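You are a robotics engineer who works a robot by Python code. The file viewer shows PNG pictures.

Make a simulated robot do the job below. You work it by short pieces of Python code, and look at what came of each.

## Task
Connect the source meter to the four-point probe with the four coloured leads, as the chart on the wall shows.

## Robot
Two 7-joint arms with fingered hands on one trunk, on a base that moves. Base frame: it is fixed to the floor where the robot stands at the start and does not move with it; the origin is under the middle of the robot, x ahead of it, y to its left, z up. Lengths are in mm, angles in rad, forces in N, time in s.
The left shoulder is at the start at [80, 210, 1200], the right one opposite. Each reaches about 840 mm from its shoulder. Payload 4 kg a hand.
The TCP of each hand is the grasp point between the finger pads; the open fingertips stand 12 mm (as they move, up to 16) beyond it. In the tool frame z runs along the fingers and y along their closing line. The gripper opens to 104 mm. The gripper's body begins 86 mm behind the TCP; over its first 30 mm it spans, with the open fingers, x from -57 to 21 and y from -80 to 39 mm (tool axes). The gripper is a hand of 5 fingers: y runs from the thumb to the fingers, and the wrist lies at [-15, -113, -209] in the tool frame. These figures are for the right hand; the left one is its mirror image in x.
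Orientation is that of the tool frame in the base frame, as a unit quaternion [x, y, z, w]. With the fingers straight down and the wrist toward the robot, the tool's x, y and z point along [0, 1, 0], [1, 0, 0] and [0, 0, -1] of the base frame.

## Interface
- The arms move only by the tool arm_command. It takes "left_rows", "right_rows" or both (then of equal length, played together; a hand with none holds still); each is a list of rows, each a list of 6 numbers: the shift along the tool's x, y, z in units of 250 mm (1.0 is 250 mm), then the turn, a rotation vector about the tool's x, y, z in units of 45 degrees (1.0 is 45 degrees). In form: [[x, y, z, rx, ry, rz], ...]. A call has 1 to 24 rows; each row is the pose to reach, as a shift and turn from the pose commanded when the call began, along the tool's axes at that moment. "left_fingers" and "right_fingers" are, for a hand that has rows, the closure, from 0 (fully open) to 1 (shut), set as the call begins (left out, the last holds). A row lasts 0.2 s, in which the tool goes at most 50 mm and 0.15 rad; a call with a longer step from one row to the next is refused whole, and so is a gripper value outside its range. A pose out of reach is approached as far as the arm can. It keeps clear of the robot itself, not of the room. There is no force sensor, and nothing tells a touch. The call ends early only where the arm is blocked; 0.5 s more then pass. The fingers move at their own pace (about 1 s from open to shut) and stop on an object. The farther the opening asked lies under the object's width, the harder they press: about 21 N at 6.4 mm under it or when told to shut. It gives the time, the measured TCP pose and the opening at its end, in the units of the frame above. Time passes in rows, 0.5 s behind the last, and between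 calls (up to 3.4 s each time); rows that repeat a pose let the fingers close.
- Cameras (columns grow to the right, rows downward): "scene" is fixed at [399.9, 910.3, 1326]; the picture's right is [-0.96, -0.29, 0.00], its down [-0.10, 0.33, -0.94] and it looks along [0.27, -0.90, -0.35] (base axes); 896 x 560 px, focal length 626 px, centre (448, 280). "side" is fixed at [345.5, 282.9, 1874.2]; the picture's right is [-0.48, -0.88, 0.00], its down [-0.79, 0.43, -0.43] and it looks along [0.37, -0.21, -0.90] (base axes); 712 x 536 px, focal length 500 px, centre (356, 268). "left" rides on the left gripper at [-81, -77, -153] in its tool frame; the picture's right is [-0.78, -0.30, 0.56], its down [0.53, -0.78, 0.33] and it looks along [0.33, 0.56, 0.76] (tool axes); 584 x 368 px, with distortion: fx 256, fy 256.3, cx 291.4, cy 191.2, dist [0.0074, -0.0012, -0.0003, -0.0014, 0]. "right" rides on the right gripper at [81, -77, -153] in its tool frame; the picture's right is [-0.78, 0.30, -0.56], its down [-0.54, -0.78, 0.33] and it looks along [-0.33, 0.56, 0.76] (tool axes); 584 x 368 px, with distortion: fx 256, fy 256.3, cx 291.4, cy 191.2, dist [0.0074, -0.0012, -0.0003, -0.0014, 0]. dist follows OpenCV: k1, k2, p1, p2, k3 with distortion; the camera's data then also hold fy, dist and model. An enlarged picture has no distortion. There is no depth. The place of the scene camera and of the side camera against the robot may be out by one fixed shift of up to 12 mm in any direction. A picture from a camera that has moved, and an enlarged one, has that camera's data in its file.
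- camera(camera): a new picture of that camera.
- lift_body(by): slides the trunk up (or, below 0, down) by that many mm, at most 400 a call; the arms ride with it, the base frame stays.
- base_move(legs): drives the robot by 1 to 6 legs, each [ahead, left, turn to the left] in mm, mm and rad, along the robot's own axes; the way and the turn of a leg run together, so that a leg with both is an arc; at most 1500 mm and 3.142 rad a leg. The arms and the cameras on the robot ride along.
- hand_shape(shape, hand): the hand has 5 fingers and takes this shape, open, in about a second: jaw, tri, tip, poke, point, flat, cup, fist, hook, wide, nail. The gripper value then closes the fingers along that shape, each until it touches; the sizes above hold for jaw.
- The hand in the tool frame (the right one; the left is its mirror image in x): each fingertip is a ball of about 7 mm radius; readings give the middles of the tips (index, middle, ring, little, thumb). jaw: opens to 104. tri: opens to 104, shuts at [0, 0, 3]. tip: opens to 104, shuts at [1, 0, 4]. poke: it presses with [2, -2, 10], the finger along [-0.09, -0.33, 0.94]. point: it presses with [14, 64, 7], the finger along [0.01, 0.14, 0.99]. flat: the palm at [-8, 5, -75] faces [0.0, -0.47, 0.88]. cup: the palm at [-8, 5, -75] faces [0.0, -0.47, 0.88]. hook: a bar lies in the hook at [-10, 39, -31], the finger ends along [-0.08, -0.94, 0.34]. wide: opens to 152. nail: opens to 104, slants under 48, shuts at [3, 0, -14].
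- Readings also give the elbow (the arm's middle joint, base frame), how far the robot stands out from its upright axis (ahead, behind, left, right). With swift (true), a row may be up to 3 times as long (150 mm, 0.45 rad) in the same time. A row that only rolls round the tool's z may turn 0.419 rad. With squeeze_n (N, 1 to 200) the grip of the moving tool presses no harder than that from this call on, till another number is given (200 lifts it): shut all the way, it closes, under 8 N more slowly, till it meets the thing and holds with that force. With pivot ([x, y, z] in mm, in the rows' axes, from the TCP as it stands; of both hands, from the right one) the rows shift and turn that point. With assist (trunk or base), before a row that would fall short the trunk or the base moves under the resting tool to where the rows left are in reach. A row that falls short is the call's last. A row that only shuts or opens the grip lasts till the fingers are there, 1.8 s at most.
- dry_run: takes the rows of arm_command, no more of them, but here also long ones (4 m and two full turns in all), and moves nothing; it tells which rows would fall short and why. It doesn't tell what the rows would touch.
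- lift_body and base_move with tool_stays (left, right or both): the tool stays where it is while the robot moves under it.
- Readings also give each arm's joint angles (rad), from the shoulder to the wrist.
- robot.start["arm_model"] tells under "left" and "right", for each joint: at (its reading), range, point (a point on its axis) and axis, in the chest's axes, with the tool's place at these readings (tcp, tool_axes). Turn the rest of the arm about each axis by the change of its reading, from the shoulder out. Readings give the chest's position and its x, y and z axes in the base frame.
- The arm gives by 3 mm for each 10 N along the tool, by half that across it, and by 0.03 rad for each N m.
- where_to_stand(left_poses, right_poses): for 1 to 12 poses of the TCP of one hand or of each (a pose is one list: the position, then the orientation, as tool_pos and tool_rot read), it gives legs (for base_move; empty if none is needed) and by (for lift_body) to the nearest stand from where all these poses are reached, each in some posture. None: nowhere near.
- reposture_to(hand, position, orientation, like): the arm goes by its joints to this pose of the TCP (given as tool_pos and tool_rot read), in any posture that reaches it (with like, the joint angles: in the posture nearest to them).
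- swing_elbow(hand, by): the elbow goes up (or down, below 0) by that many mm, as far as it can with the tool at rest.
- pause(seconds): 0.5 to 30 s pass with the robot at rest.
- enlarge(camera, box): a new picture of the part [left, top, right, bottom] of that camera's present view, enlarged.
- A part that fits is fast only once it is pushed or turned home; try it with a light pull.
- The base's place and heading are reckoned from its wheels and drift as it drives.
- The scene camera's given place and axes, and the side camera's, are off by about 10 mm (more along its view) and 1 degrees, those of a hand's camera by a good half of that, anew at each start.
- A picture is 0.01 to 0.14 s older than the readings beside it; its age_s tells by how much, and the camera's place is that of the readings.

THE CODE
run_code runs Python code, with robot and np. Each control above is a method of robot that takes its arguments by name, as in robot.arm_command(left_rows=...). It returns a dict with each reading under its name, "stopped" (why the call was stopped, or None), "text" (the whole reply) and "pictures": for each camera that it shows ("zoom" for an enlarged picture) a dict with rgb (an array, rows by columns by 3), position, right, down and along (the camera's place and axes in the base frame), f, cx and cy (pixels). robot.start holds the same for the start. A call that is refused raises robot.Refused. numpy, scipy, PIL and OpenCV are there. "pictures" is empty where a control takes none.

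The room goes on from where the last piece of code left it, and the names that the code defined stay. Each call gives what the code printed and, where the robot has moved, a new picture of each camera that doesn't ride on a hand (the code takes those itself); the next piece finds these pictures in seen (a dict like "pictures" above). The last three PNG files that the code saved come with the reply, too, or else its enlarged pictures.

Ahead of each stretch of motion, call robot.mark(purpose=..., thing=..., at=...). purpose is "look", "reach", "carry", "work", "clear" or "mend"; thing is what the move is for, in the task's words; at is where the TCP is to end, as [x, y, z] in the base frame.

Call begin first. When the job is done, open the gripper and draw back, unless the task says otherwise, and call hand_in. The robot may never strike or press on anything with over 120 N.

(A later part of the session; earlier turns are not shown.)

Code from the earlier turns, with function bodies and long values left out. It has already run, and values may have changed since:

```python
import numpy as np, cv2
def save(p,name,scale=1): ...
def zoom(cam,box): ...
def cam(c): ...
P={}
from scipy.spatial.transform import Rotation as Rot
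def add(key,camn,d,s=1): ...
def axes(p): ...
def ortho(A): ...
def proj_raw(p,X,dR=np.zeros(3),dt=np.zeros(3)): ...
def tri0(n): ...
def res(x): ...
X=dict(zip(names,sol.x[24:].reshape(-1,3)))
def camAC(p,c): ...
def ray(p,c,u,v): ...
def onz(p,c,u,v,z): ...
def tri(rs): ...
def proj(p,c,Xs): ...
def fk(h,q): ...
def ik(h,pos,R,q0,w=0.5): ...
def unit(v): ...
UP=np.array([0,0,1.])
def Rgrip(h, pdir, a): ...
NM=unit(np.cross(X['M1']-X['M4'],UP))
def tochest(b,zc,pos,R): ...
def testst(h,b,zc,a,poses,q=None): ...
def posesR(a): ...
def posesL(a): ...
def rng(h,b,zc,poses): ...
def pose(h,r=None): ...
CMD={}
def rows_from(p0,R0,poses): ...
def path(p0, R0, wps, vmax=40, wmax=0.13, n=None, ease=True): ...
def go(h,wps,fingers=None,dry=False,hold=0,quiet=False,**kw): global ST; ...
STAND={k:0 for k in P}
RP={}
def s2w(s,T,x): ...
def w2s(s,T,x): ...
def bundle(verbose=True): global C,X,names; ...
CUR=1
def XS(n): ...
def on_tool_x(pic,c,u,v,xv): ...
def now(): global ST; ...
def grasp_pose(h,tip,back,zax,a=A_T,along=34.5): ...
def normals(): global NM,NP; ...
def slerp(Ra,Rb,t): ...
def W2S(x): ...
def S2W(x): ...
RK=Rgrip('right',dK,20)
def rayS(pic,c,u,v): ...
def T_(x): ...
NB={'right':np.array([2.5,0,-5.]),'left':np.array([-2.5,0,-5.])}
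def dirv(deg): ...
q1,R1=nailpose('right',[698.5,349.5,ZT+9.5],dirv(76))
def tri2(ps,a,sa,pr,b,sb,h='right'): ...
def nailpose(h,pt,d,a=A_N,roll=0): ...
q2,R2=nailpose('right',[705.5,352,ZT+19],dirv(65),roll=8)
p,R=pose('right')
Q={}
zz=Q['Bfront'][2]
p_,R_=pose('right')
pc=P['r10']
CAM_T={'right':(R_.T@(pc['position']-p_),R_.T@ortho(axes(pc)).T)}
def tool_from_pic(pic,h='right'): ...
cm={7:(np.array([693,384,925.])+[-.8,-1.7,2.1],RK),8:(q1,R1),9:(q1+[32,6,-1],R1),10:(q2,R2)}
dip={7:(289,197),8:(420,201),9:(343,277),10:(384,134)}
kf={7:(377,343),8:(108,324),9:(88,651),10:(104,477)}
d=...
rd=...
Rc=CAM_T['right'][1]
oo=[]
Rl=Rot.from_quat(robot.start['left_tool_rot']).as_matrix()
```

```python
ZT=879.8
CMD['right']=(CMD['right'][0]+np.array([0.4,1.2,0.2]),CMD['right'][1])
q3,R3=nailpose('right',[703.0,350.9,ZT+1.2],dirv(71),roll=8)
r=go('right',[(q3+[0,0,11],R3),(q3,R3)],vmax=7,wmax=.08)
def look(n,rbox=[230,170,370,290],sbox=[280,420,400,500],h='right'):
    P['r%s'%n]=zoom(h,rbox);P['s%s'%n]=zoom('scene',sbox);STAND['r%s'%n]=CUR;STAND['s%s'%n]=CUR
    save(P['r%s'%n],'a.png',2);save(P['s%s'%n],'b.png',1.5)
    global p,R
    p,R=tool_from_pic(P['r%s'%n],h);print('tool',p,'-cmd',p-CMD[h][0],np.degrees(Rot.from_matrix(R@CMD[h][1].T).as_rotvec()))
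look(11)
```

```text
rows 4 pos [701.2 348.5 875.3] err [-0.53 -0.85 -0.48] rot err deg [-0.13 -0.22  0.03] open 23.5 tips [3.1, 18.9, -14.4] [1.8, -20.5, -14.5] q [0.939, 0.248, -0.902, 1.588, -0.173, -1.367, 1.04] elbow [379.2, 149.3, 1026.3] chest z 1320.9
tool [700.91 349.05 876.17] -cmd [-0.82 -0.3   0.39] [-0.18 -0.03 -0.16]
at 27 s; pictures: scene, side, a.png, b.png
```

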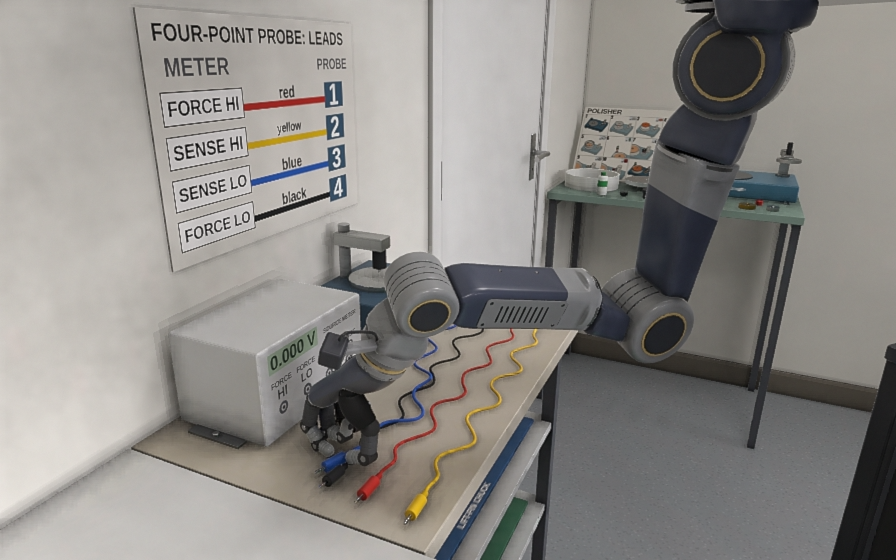

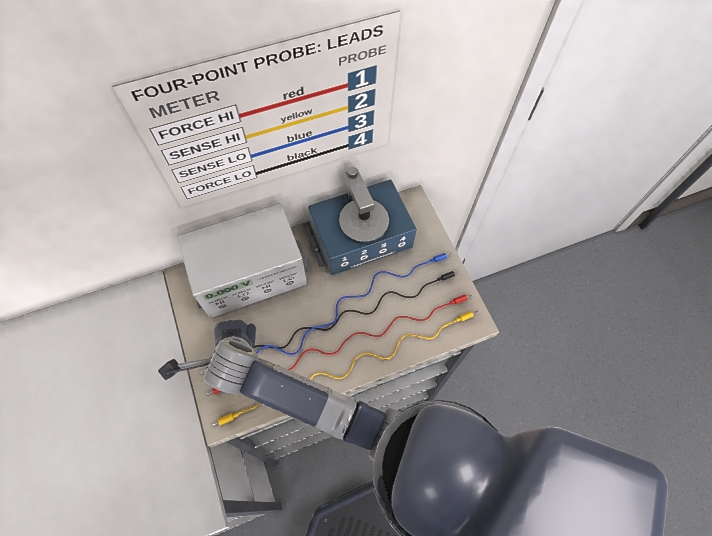

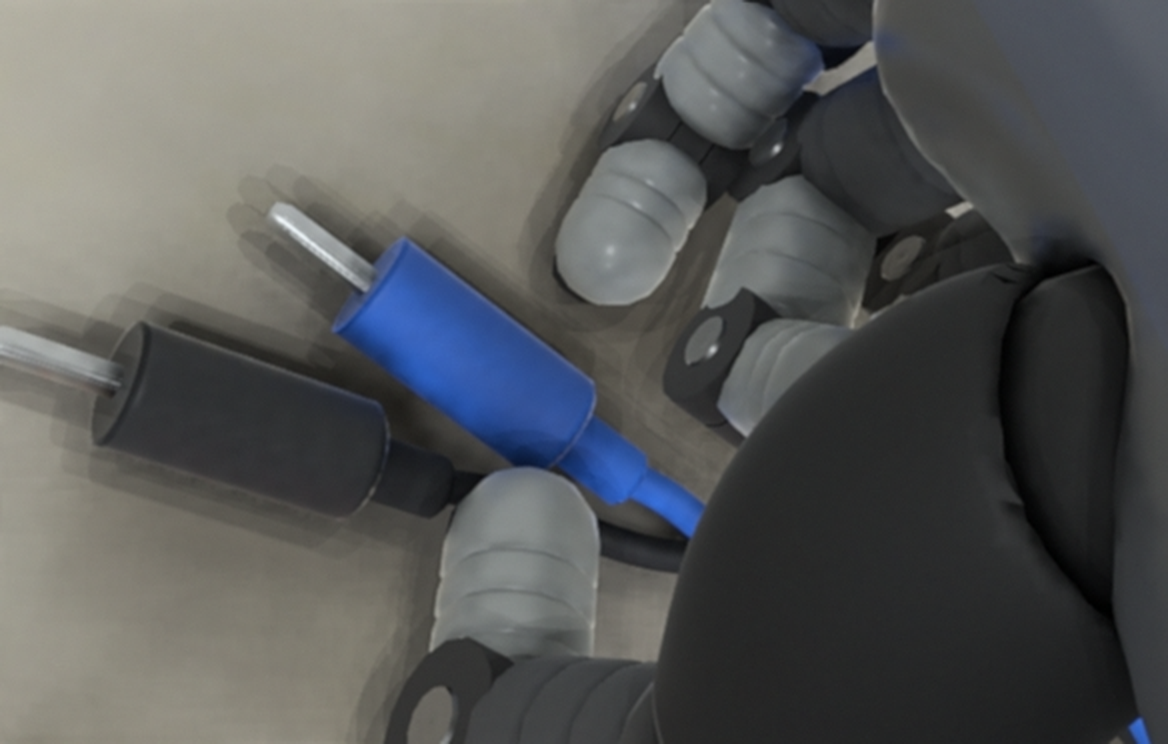

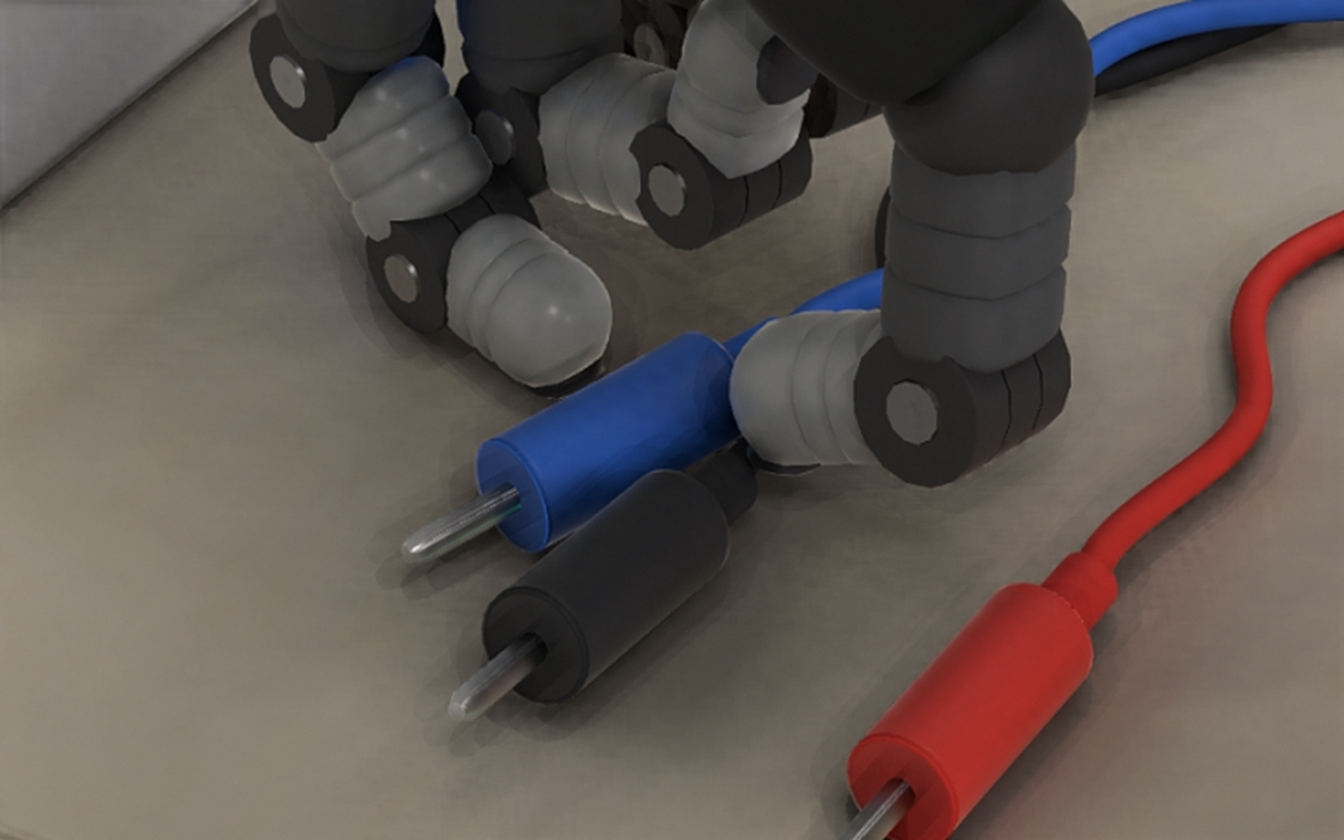

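```python
def meas(n,feats,h='right'):
    Q={}
    for nm,a,b in feats:
        x,e=tri2('s%s'%n,a,1.5,'r%s'%n,b,2,h);Q[nm]=x;print(nm,x,e,'tool',T_(x))
    return Q
Q=meas(11,[('Btip',(403,553),(272,207)),('Bfront',(513,494),(368,283)),('DIP',(401,279),(631,102)),('IP',(912,413),(431,724)),('iball',(545,318),(612,248)),('tball',(800,388),(524,541))])
for n,uv in [('B rear',(574,430)),('B boot',(637,480))]:
    o,d=rayS(P['r11'],'right',uv[0]/2,uv[1]/2);x=o+d*(886.1-o[2])/d[2];print(n,x,T_(x))
print(T_(onz(P['s11'],'scene',570/1.5,388/1.5,880)*0+W2S(onz(P['s11'],'scene',570/1.5,392/1.5,879.6))))
```

```text
Btip [718.13 383.8  884.92] [0.07, 0.07] tool [39.24  4.26 -4.74]
Bfront [711.42 371.85 885.39] [0.12, 0.12] tool [25.9   1.58 -6.46]
DIP [740.5  341.08 886.26] [0.09, 0.09] tool [  6.62  38.34 -14.78]
IP [666.58 365.67 901.08] [0.27, 0.27] tool [  7.37 -40.85 -18.76]
iball [721.76 342.22 885.69] [0.37, 0.37] tool [  1.51  20.44 -12.34]
tball [685.48 353.39 891.76] [0.24, 0.24] tool [  0.9  -17.99 -13.25]
B rear [698.95 345.59 886.1 ] [ -2.7   -2.13 -10.13]
B boot [694.43 337.12 886.1 ] [-12.12  -3.76 -11.05]
[ 3.51 15.63 -5.48]
at 27 s; pictures: none, as the robot has not moved
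```

```python
r=go('right',[(CMD['right'][0]+2.2*dirv(66),R3)],fingers=1.0,squeeze_n=5,hold=3)
look(12)
```

```text
rows 4 pos [702.8 350.5 873.9] err [ 0.17 -0.86 -1.88] rot err deg [-0.13 -0.22  0.03] open 7.1 tips [4.3, 9.4, -12.8] [1.4, -13.8, -14.6] q [0.93, 0.257, -0.904, 1.58, -0.171, -1.368, 1.051] elbow [379.7, 149.2, 1024.9] chest z 1320.9
tool [702.54 351.06 876.14] -cmd [-0.08 -0.3   0.36] [-0.26  0.03 -0.07]
at 28 s; pictures: scene, side, a.png, b.png
```

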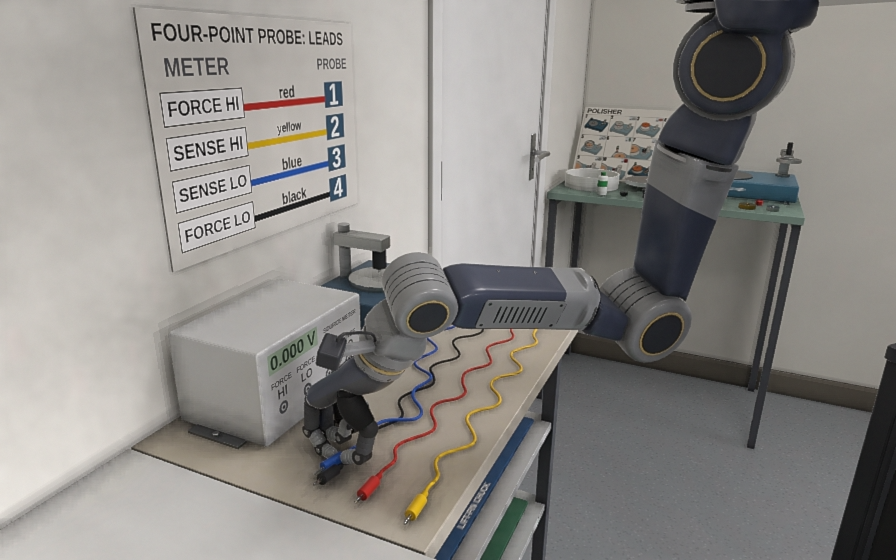

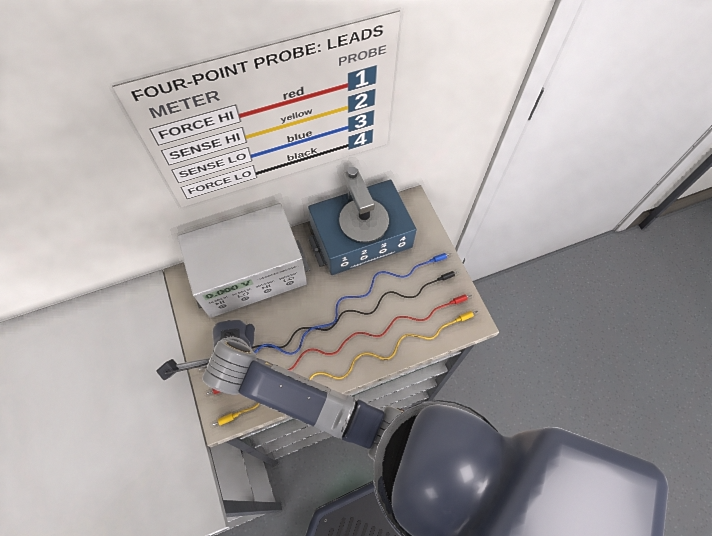

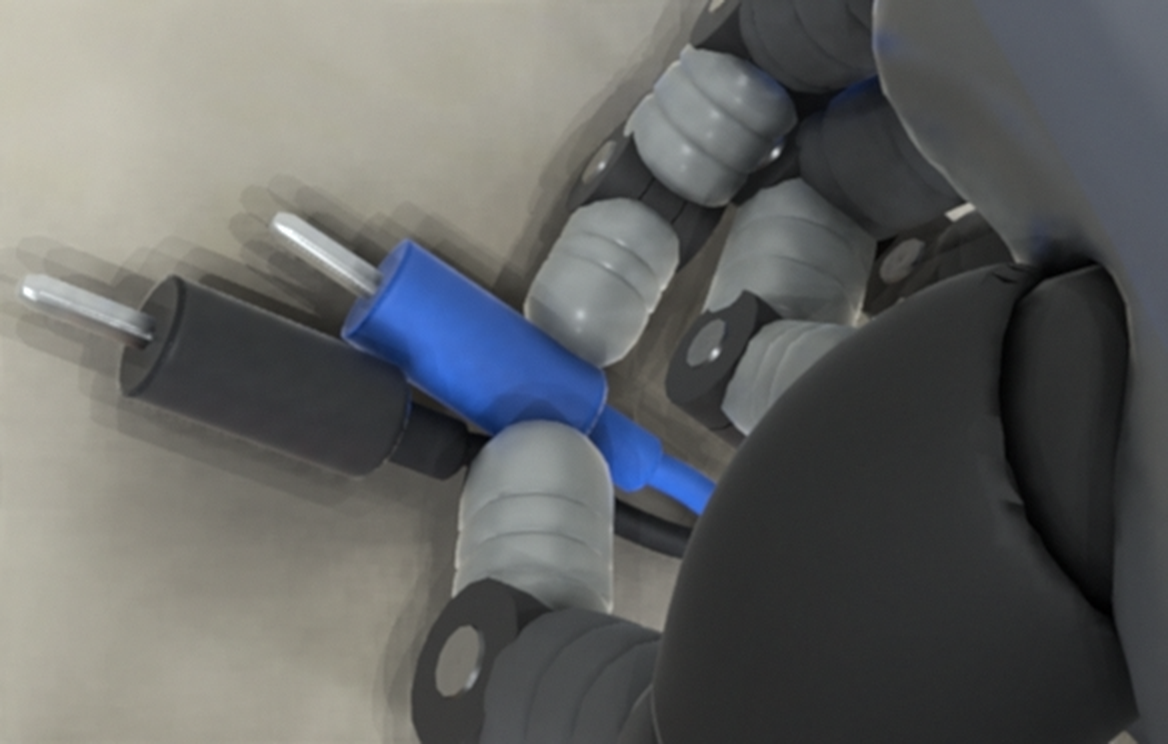

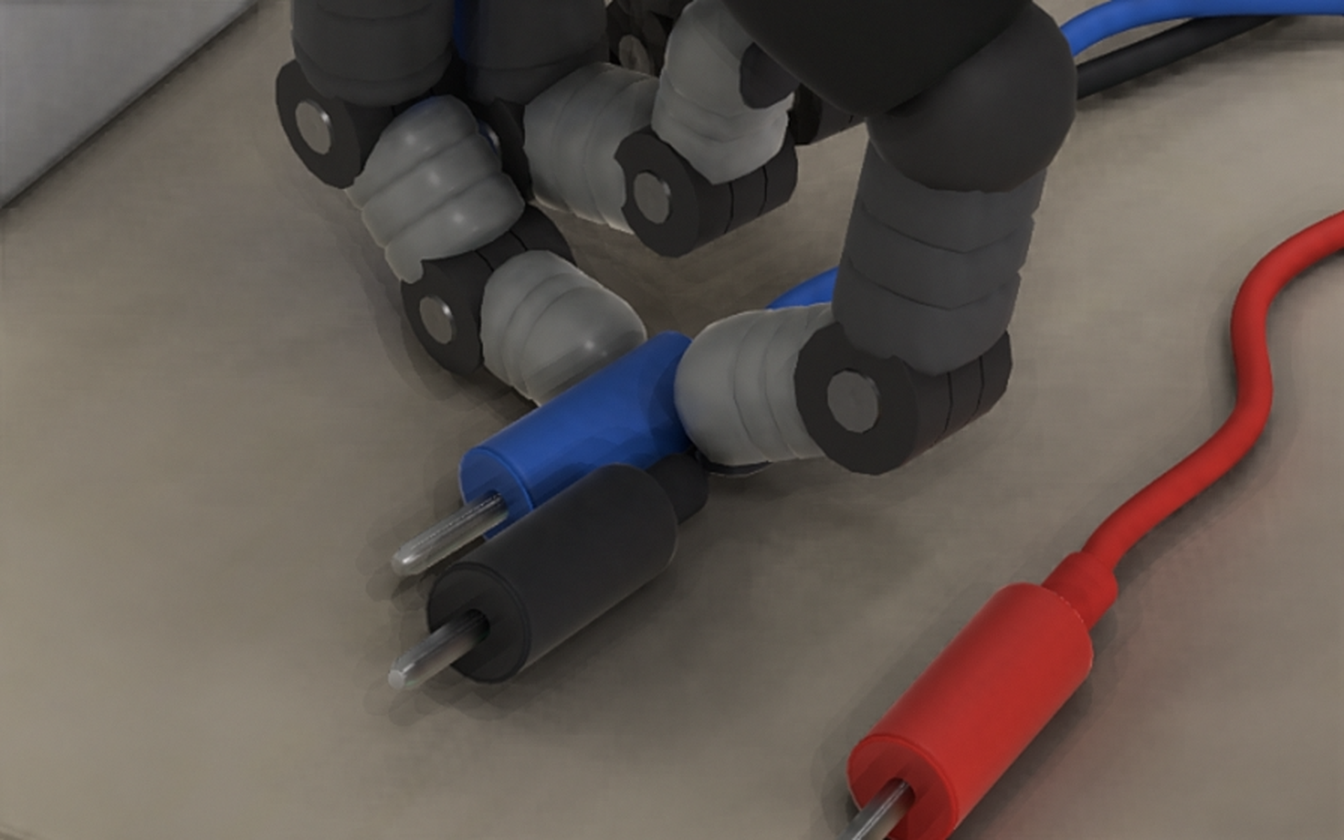

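```python
robot.mark(purpose='carry',thing='blue lead, meter end, to SENSE LO',at=[float(x) for x in XS('M4')-20*NM])
c0=CMD['right'][0].copy()
r=go('right',[(c0+[0.5,0,9],R3),(c0+[8,0,22],R3)],vmax=8)
look(13,sbox=[270,405,390,495])
```

```text
rows 4 pos [710.1 352.  896. ] err [-0.53  0.64 -1.78] rot err deg [-0.13 -0.22  0.03] open 5.8 tips [4.3, 9.4, -12.8] [1.9, -12.9, -15.2] q [0.937, 0.321, -0.932, 1.606, -0.12, -1.435, 1.065] elbow [399.5, 145.1, 1031.4] chest z 1320.9
tool [709.62 352.54 897.45] -cmd [-1.01  1.17 -0.33] [-0.19  0.02  0.05]
at 29 s; pictures: scene, side, a.png, b.png
```

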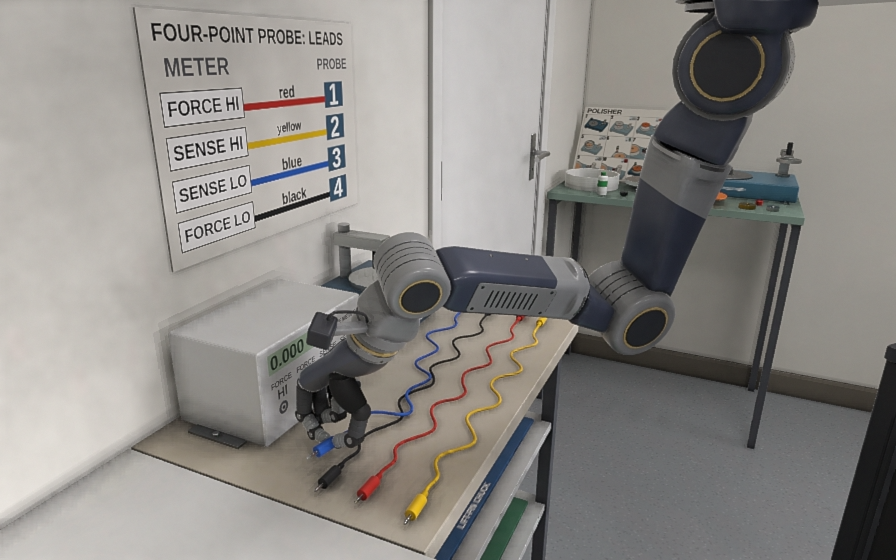

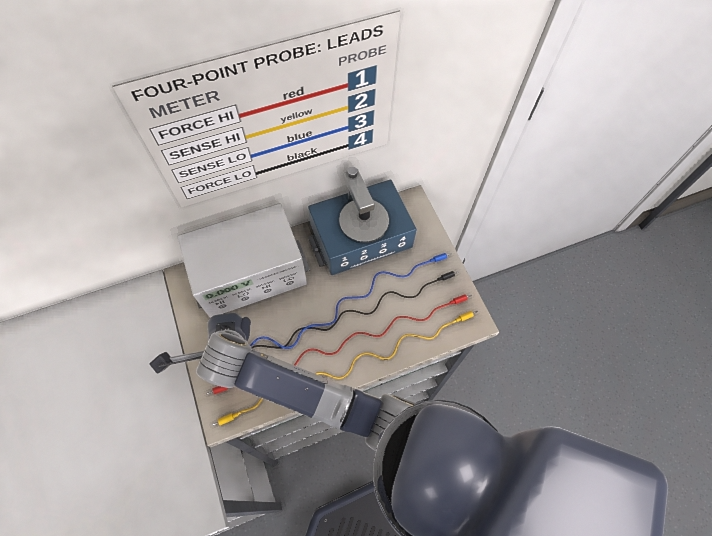

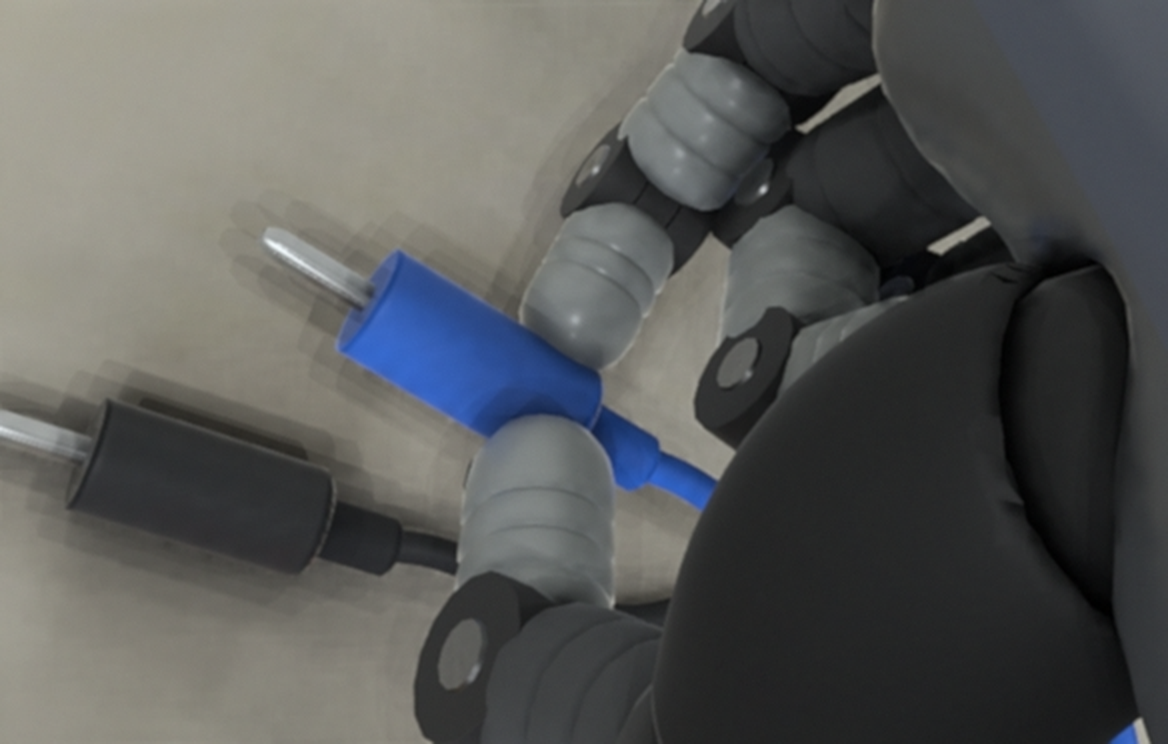

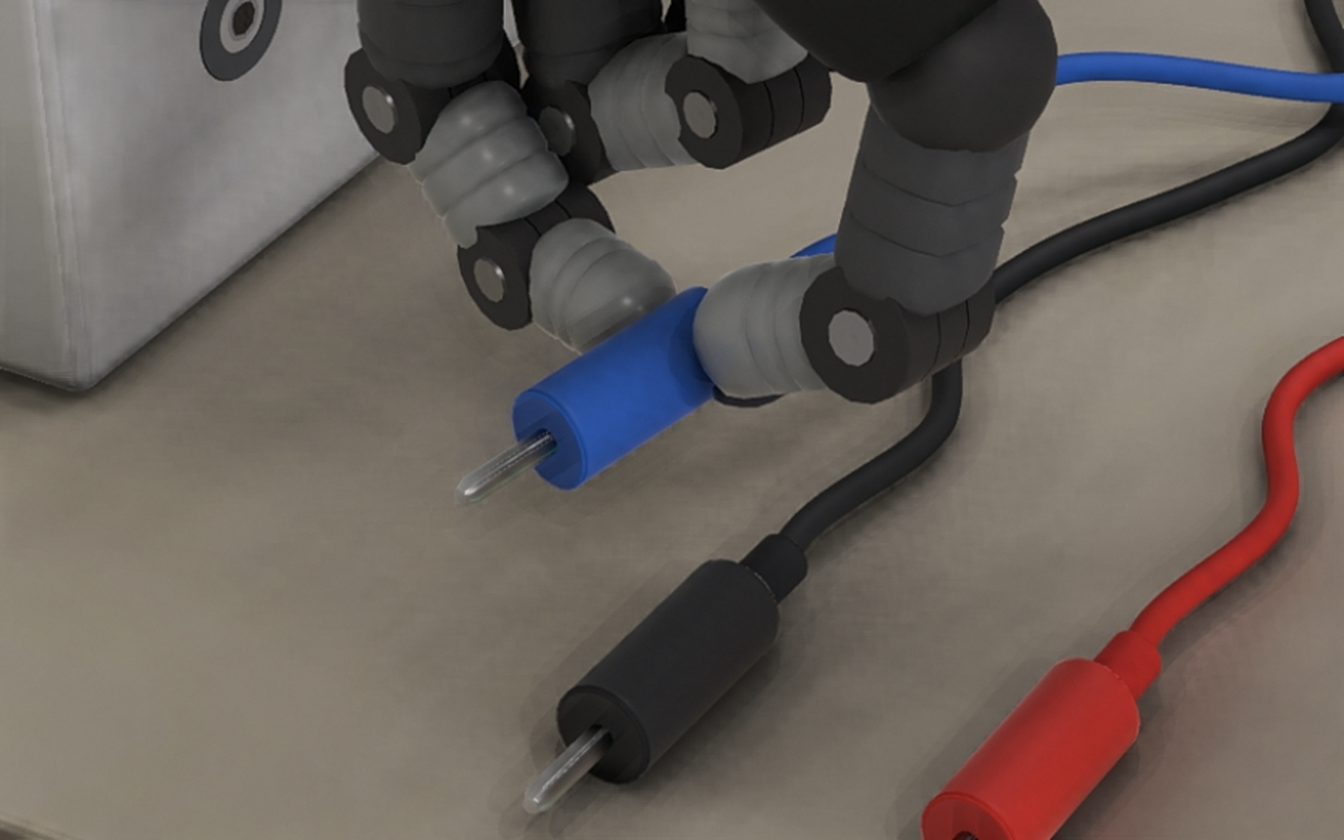

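```python
Q=meas(13,[('Btip',(459,497),(263,235)),('Bfront',(549,438),(369,297)),('DIP',(489,279),(595,165)),('IP',(851,337),(461,653)),('iball',(611,302),(583,312)),('tball',(760,332),(540,490)),('Kfront',(604,735),(88,452))])
p12,R12=tool_from_pic(P['r12'])
for nm,a,b in [('Btip',(393,571),(274,219)),('Bfront',(501,500),(377,287)),('DIP',(436,321),(600,160)),('IP',(853,400),(459,660))]:
    x,e=tri2('s12',a,1.5,'r12',b,2);print('12',nm,R12.T@(x-p12),e)
```

```text
Btip [723.49 387.72 905.64] [0.01, 0.01] tool [38.49  1.17 -3.84]
Bfront [718.57 374.87 906.18] [0.19, 0.19] tool [24.89  0.39 -5.93]
DIP [739.76 349.14 907.8 ] [0.02, 0.02] tool [  7.75  28.01 -13.51]
IP [681.79 366.63 922.44] [0.17, 0.17] tool [  7.23 -33.96 -19.79]
iball [721.81 349.95 908.6 ] [0.68, 0.68] tool [  2.83  10.74 -12.5 ]
tball [699.84 354.77 911.74] [0.12, 0.12] tool [  0.64 -11.86 -12.8 ]
Kfront [700.31 398.97 885.36] [0.06, 0.06] tool [ 39.18 -21.32  20.  ]
12 Btip [38.03  3.84 -3.36] [0.02, 0.02]
12 Bfront [24.5   1.77 -6.16] [0.3, 0.3]
12 DIP [  7.04  29.23 -13.1 ] [0.14, 0.14]
12 IP [  6.74 -34.58 -19.24] [0.02, 0.02]
at 29 s; pictures: none, as the robot has not moved
```

```python
def Rins(h,u,n,roll):
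    # tool orientation that puts the plug axis u (tool frame) along n; thumb side raised by roll deg
    u=unit(u);y=np.array([0,1.,0]);y=unit(y-u*(y@u));Bt=np.array([u,y,np.cross(u,y)]).T
    n=unit(n);side=np.cross(-UP,n) if h=='right' else np.cross(UP,n)
    side=unit(side);r_=np.radians(roll);dn=unit(-UP+n*(UP@n));yw=side*np.cos(r_)+dn*np.sin(r_)
    return np.array([n,yw,np.cross(n,yw)]).T@Bt.T
tipT=T_(Q['Btip']);uT=unit(T_(Q['Btip'])-T_(Q['Bfront']));print(uT)
RI=Rins('right',uT,NM,10);print(RI)
def standoff(sock,n,dist,Rr,tip): return sock-dist*n-Rr@tip
qs=standoff(XS('M4'),NM,50,RI,tipT);print(qs)
print(go('right',[(np.array([703,280,920.]),slerp(R3,RI,.6)),(qs,RI),(standoff(XS('M4'),NM,-14,RI,tipT),RI)],dry=True))
r=go('right',[(np.array([708,325,912.]),slerp(R3,RI,.3)),(np.array([703,285,918.]),slerp(R3,RI,.6))],vmax=20,wmax=.11)
look(14,sbox=[300,350,420,440])
```

```text
[0.99 0.06 0.15]
[[ 0.98 -0.09  0.18]
 [-0.12 -0.98  0.16]
 [ 0.16 -0.17 -0.97]]
[684.33 187.94 907.49]
every row is in reach
right fingertips at the last pose, as now bent (base frame): [[747.0, 167.0, 918.0], [729.0, 173.0, 961.0], [711.0, 177.0, 965.0], [699.0, 177.0, 968.0], [747.0, 188.0, 923.0]]
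rows 8 pos [701.9 285.1 917.7] err [-1.1  0.1 -0.3] rot err deg [-0.14 -0.24  0.06] open 5.8 tips [4.3, 9.4, -12.8] [1.9, -12.9, -15.2] q [0.808, 0.333, -0.754, 1.623, -0.295, -1.812, 1.716] elbow [405.9, 156.5, 1035.2] chest z 1320.9
tool [702.88 285.03 917.09] -cmd [-0.12  0.03 -0.91] [-0.11 -0.02 -0.08]
at 31 s; pictures: scene, side, a.png, b.png
```

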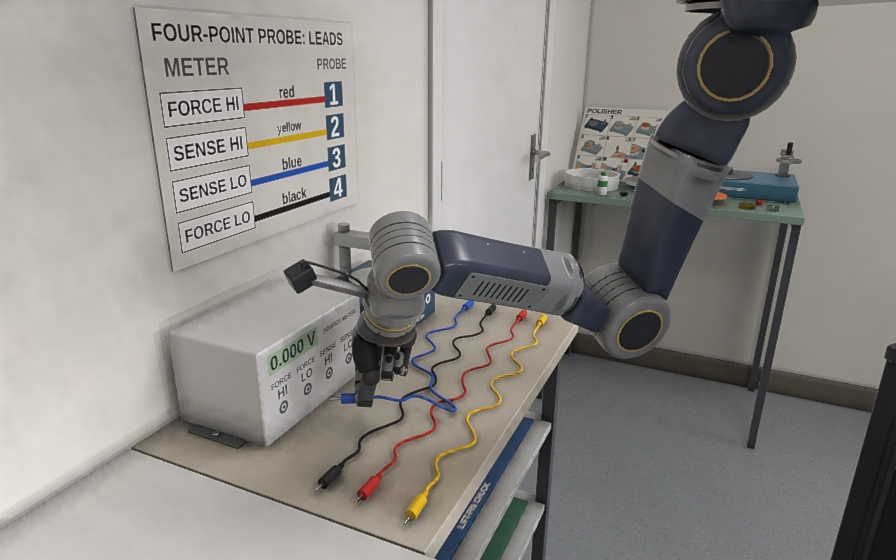

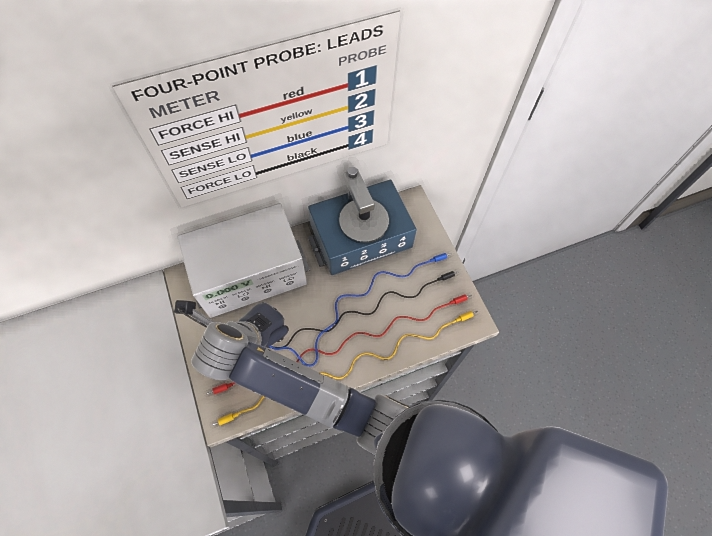

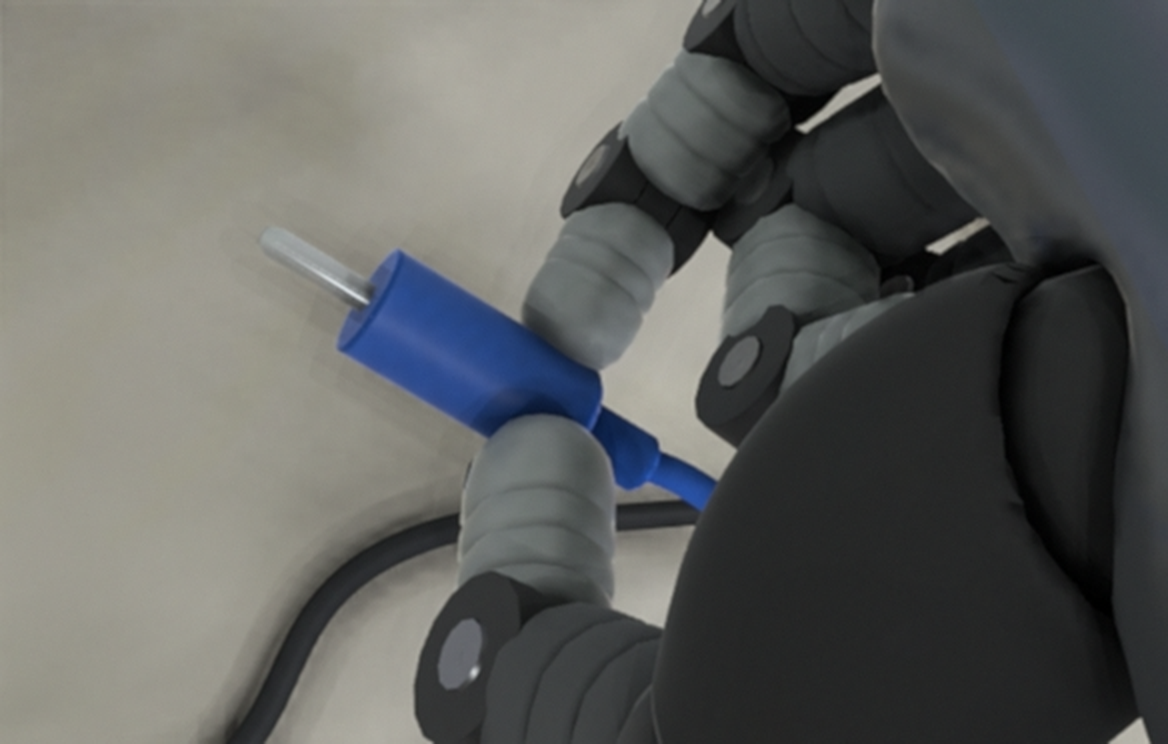

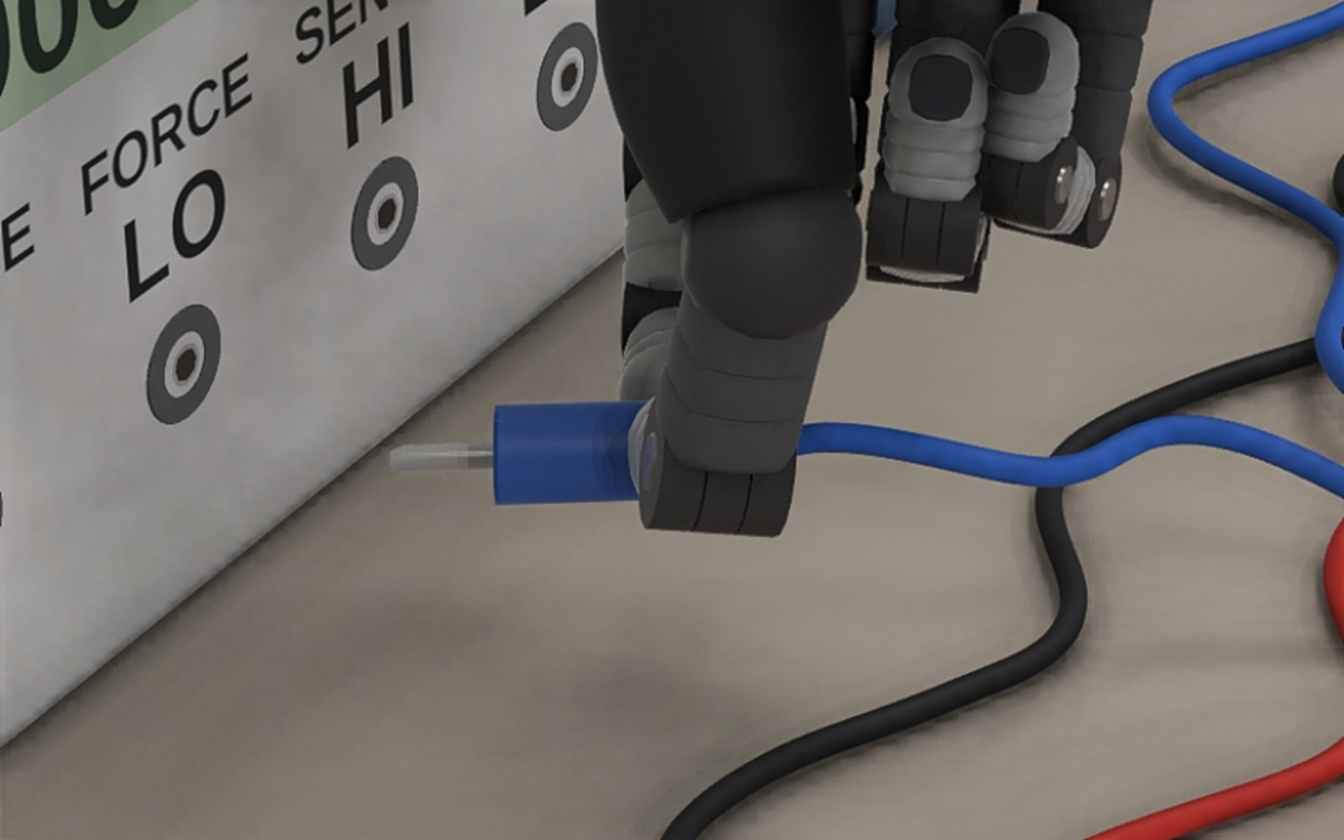

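```python
Q=meas(14,[('Btip',(390,458),(261,235)),('Bfront',(495,454),(369,297))])
tipT=(T_(Q['Btip'])+tipT)/2;uT=unit(uT+unit(T_(Q['Btip'])-T_(Q['Bfront'])));print(tipT,uT)
RI=Rins('right',uT,NM,10)
qs=standoff(XS('M4'),NM,25,RI,tipT)
r=go('right',[(np.array([700,225,918.]),slerp(CMD['right'][1],RI,.7)),(qs,RI)],vmax=22,wmax=.11)
look(15,rbox=[190,160,340,270],sbox=[320,320,420,395])
```

```text
Btip [738.01 299.6  927.7 ] [0.2, 0.2] tool [39.18  0.42 -4.9 ]
Bfront [725.5  294.06 927.41] [0.31, 0.31] tool [25.61  0.06 -6.63]
[38.83  0.8  -4.37] [0.99 0.04 0.14]
rows 6 pos [707.5 183.8 906.6] err [-1.2  -0.68 -0.83] rot err deg [-0.32  0.1   0.02] open 5.8 tips [4.3, 9.4, -12.8] [1.9, -12.9, -15.2] q [0.911, 0.354, -0.593, 1.536, -0.307, -1.913, 1.979] elbow [409.1, 150.7, 1033.5] chest z 1321.2
tool [710.31 183.02 907.38] -cmd [ 1.6  -1.46 -0.06] [-0.11  0.18  0.14]
at 33 s; pictures: scene, side, a.png, b.png
```

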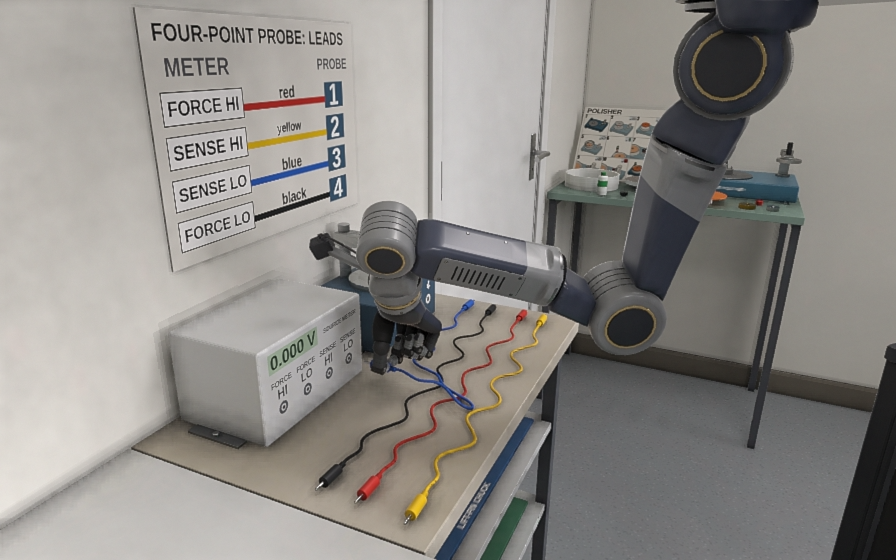

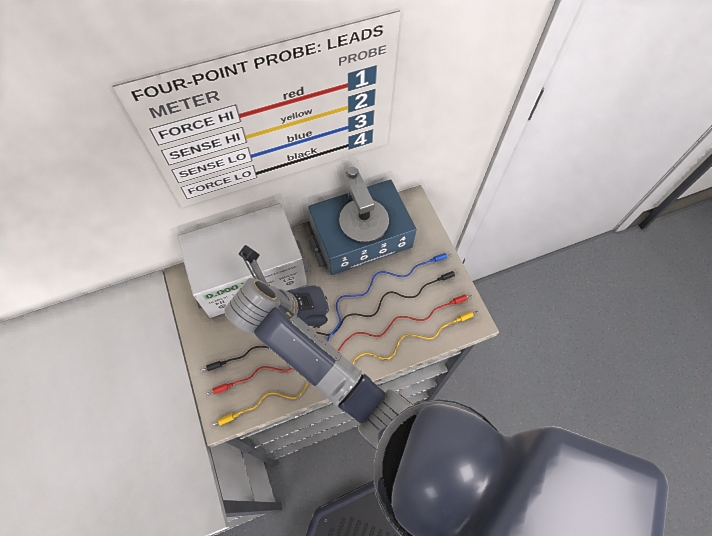

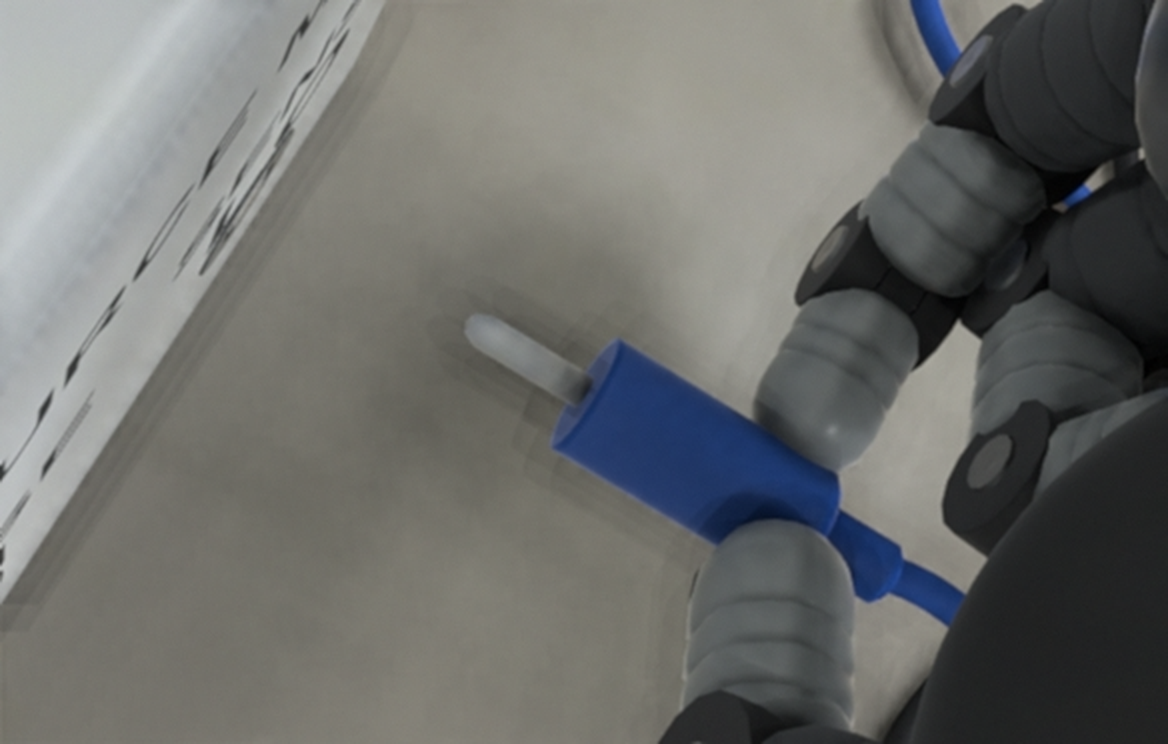

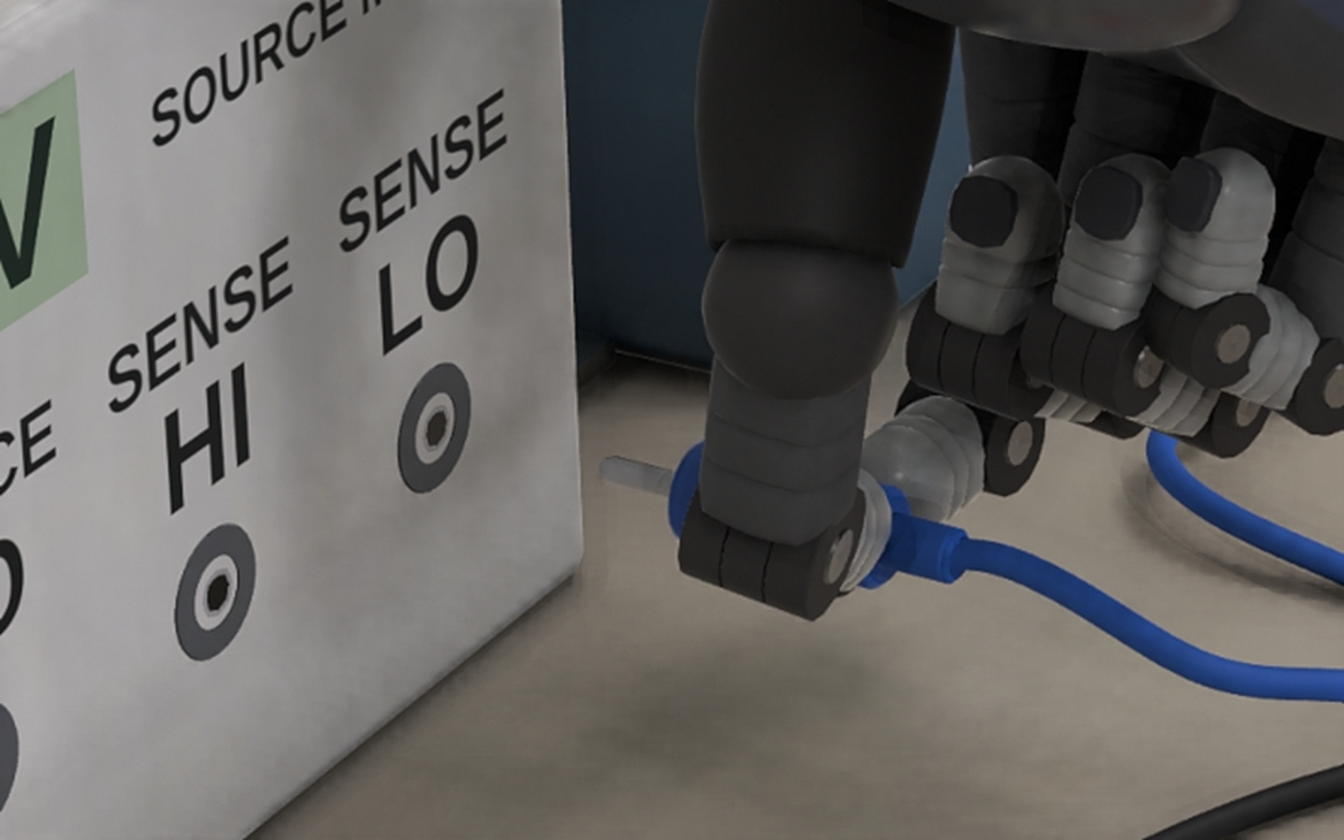

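```python
Q=meas(15,[('tip',(599,466),(466,322)),('sock',(434,428),(248,202)),('boot',(955,556),(893,576))])
def frame(n): t=unit(np.cross(UP,n));return np.array([n,t,UP])
F=frame(NM)
print('tip-sock (n,t,z)',F@(Q['tip']-Q['sock']),' tip - model',F@(Q['tip']-XS('M4')),'axis',F@unit(Q['tip']-Q['boot']),np.linalg.norm(Q['tip']-Q['boot']))
print('pred from hand pose',F@(p+R@tipT-XS('M4')))
print(proj(P['s15'],'scene',X['M4'])*1.5,proj(P['r15'],'right',XS('M4'))*2)
```

```text
tip [747.67 176.19 916.24] [0.21, 0.21] tool [38.8   1.33 -3.69]
sock [771.67 173.45 916.59] [0.32, 0.32] tool [62.77  1.48 -0.61]
boot [695.99 184.6  916.37] [0.5, 0.5] tool [-12.99  -1.62 -10.82]
tip-sock (n,t,z) [-24.14  -0.85  -0.35]  tip - model [-23.08  -1.5   -0.92] axis [ 1.   -0.01 -0.  ] 52.36181452792738
pred from hand pose [-23.17  -1.09  -0.16]
[[435.54 428.41]] [[258.18 211.08]]
at 33 s; pictures: none, as the robot has not moved
```

```python
c0=CMD['right'][0].copy()
r=go('right',[(c0+F.T@[21,0.5,0.5],RI)],vmax=9)
look(16,rbox=[190,160,340,270],sbox=[320,320,420,395])
print('pred from hand pose',F@(p+R@tipT-XS('M4')))
```

```text
rows 3 pos [729.2 179.9 908. ] err [-0.35 -1.97  0.07] rot err deg [-0.31  0.21  0.03] open 5.8 tips [4.3, 9.4, -12.8] [1.9, -12.9, -15.2] q [0.89, 0.419, -0.574, 1.456, -0.276, -1.894, 1.981] elbow [424.6, 146.5, 1041.6] chest z 1321.2
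tool [729.26 179.84 905.41] -cmd [-0.29 -2.03 -2.52] [-0.17  0.18  0.05]
pred from hand pose [-3.96 -1.48 -2.11]
at 34 s; pictures: scene, side, a.png, b.png
```

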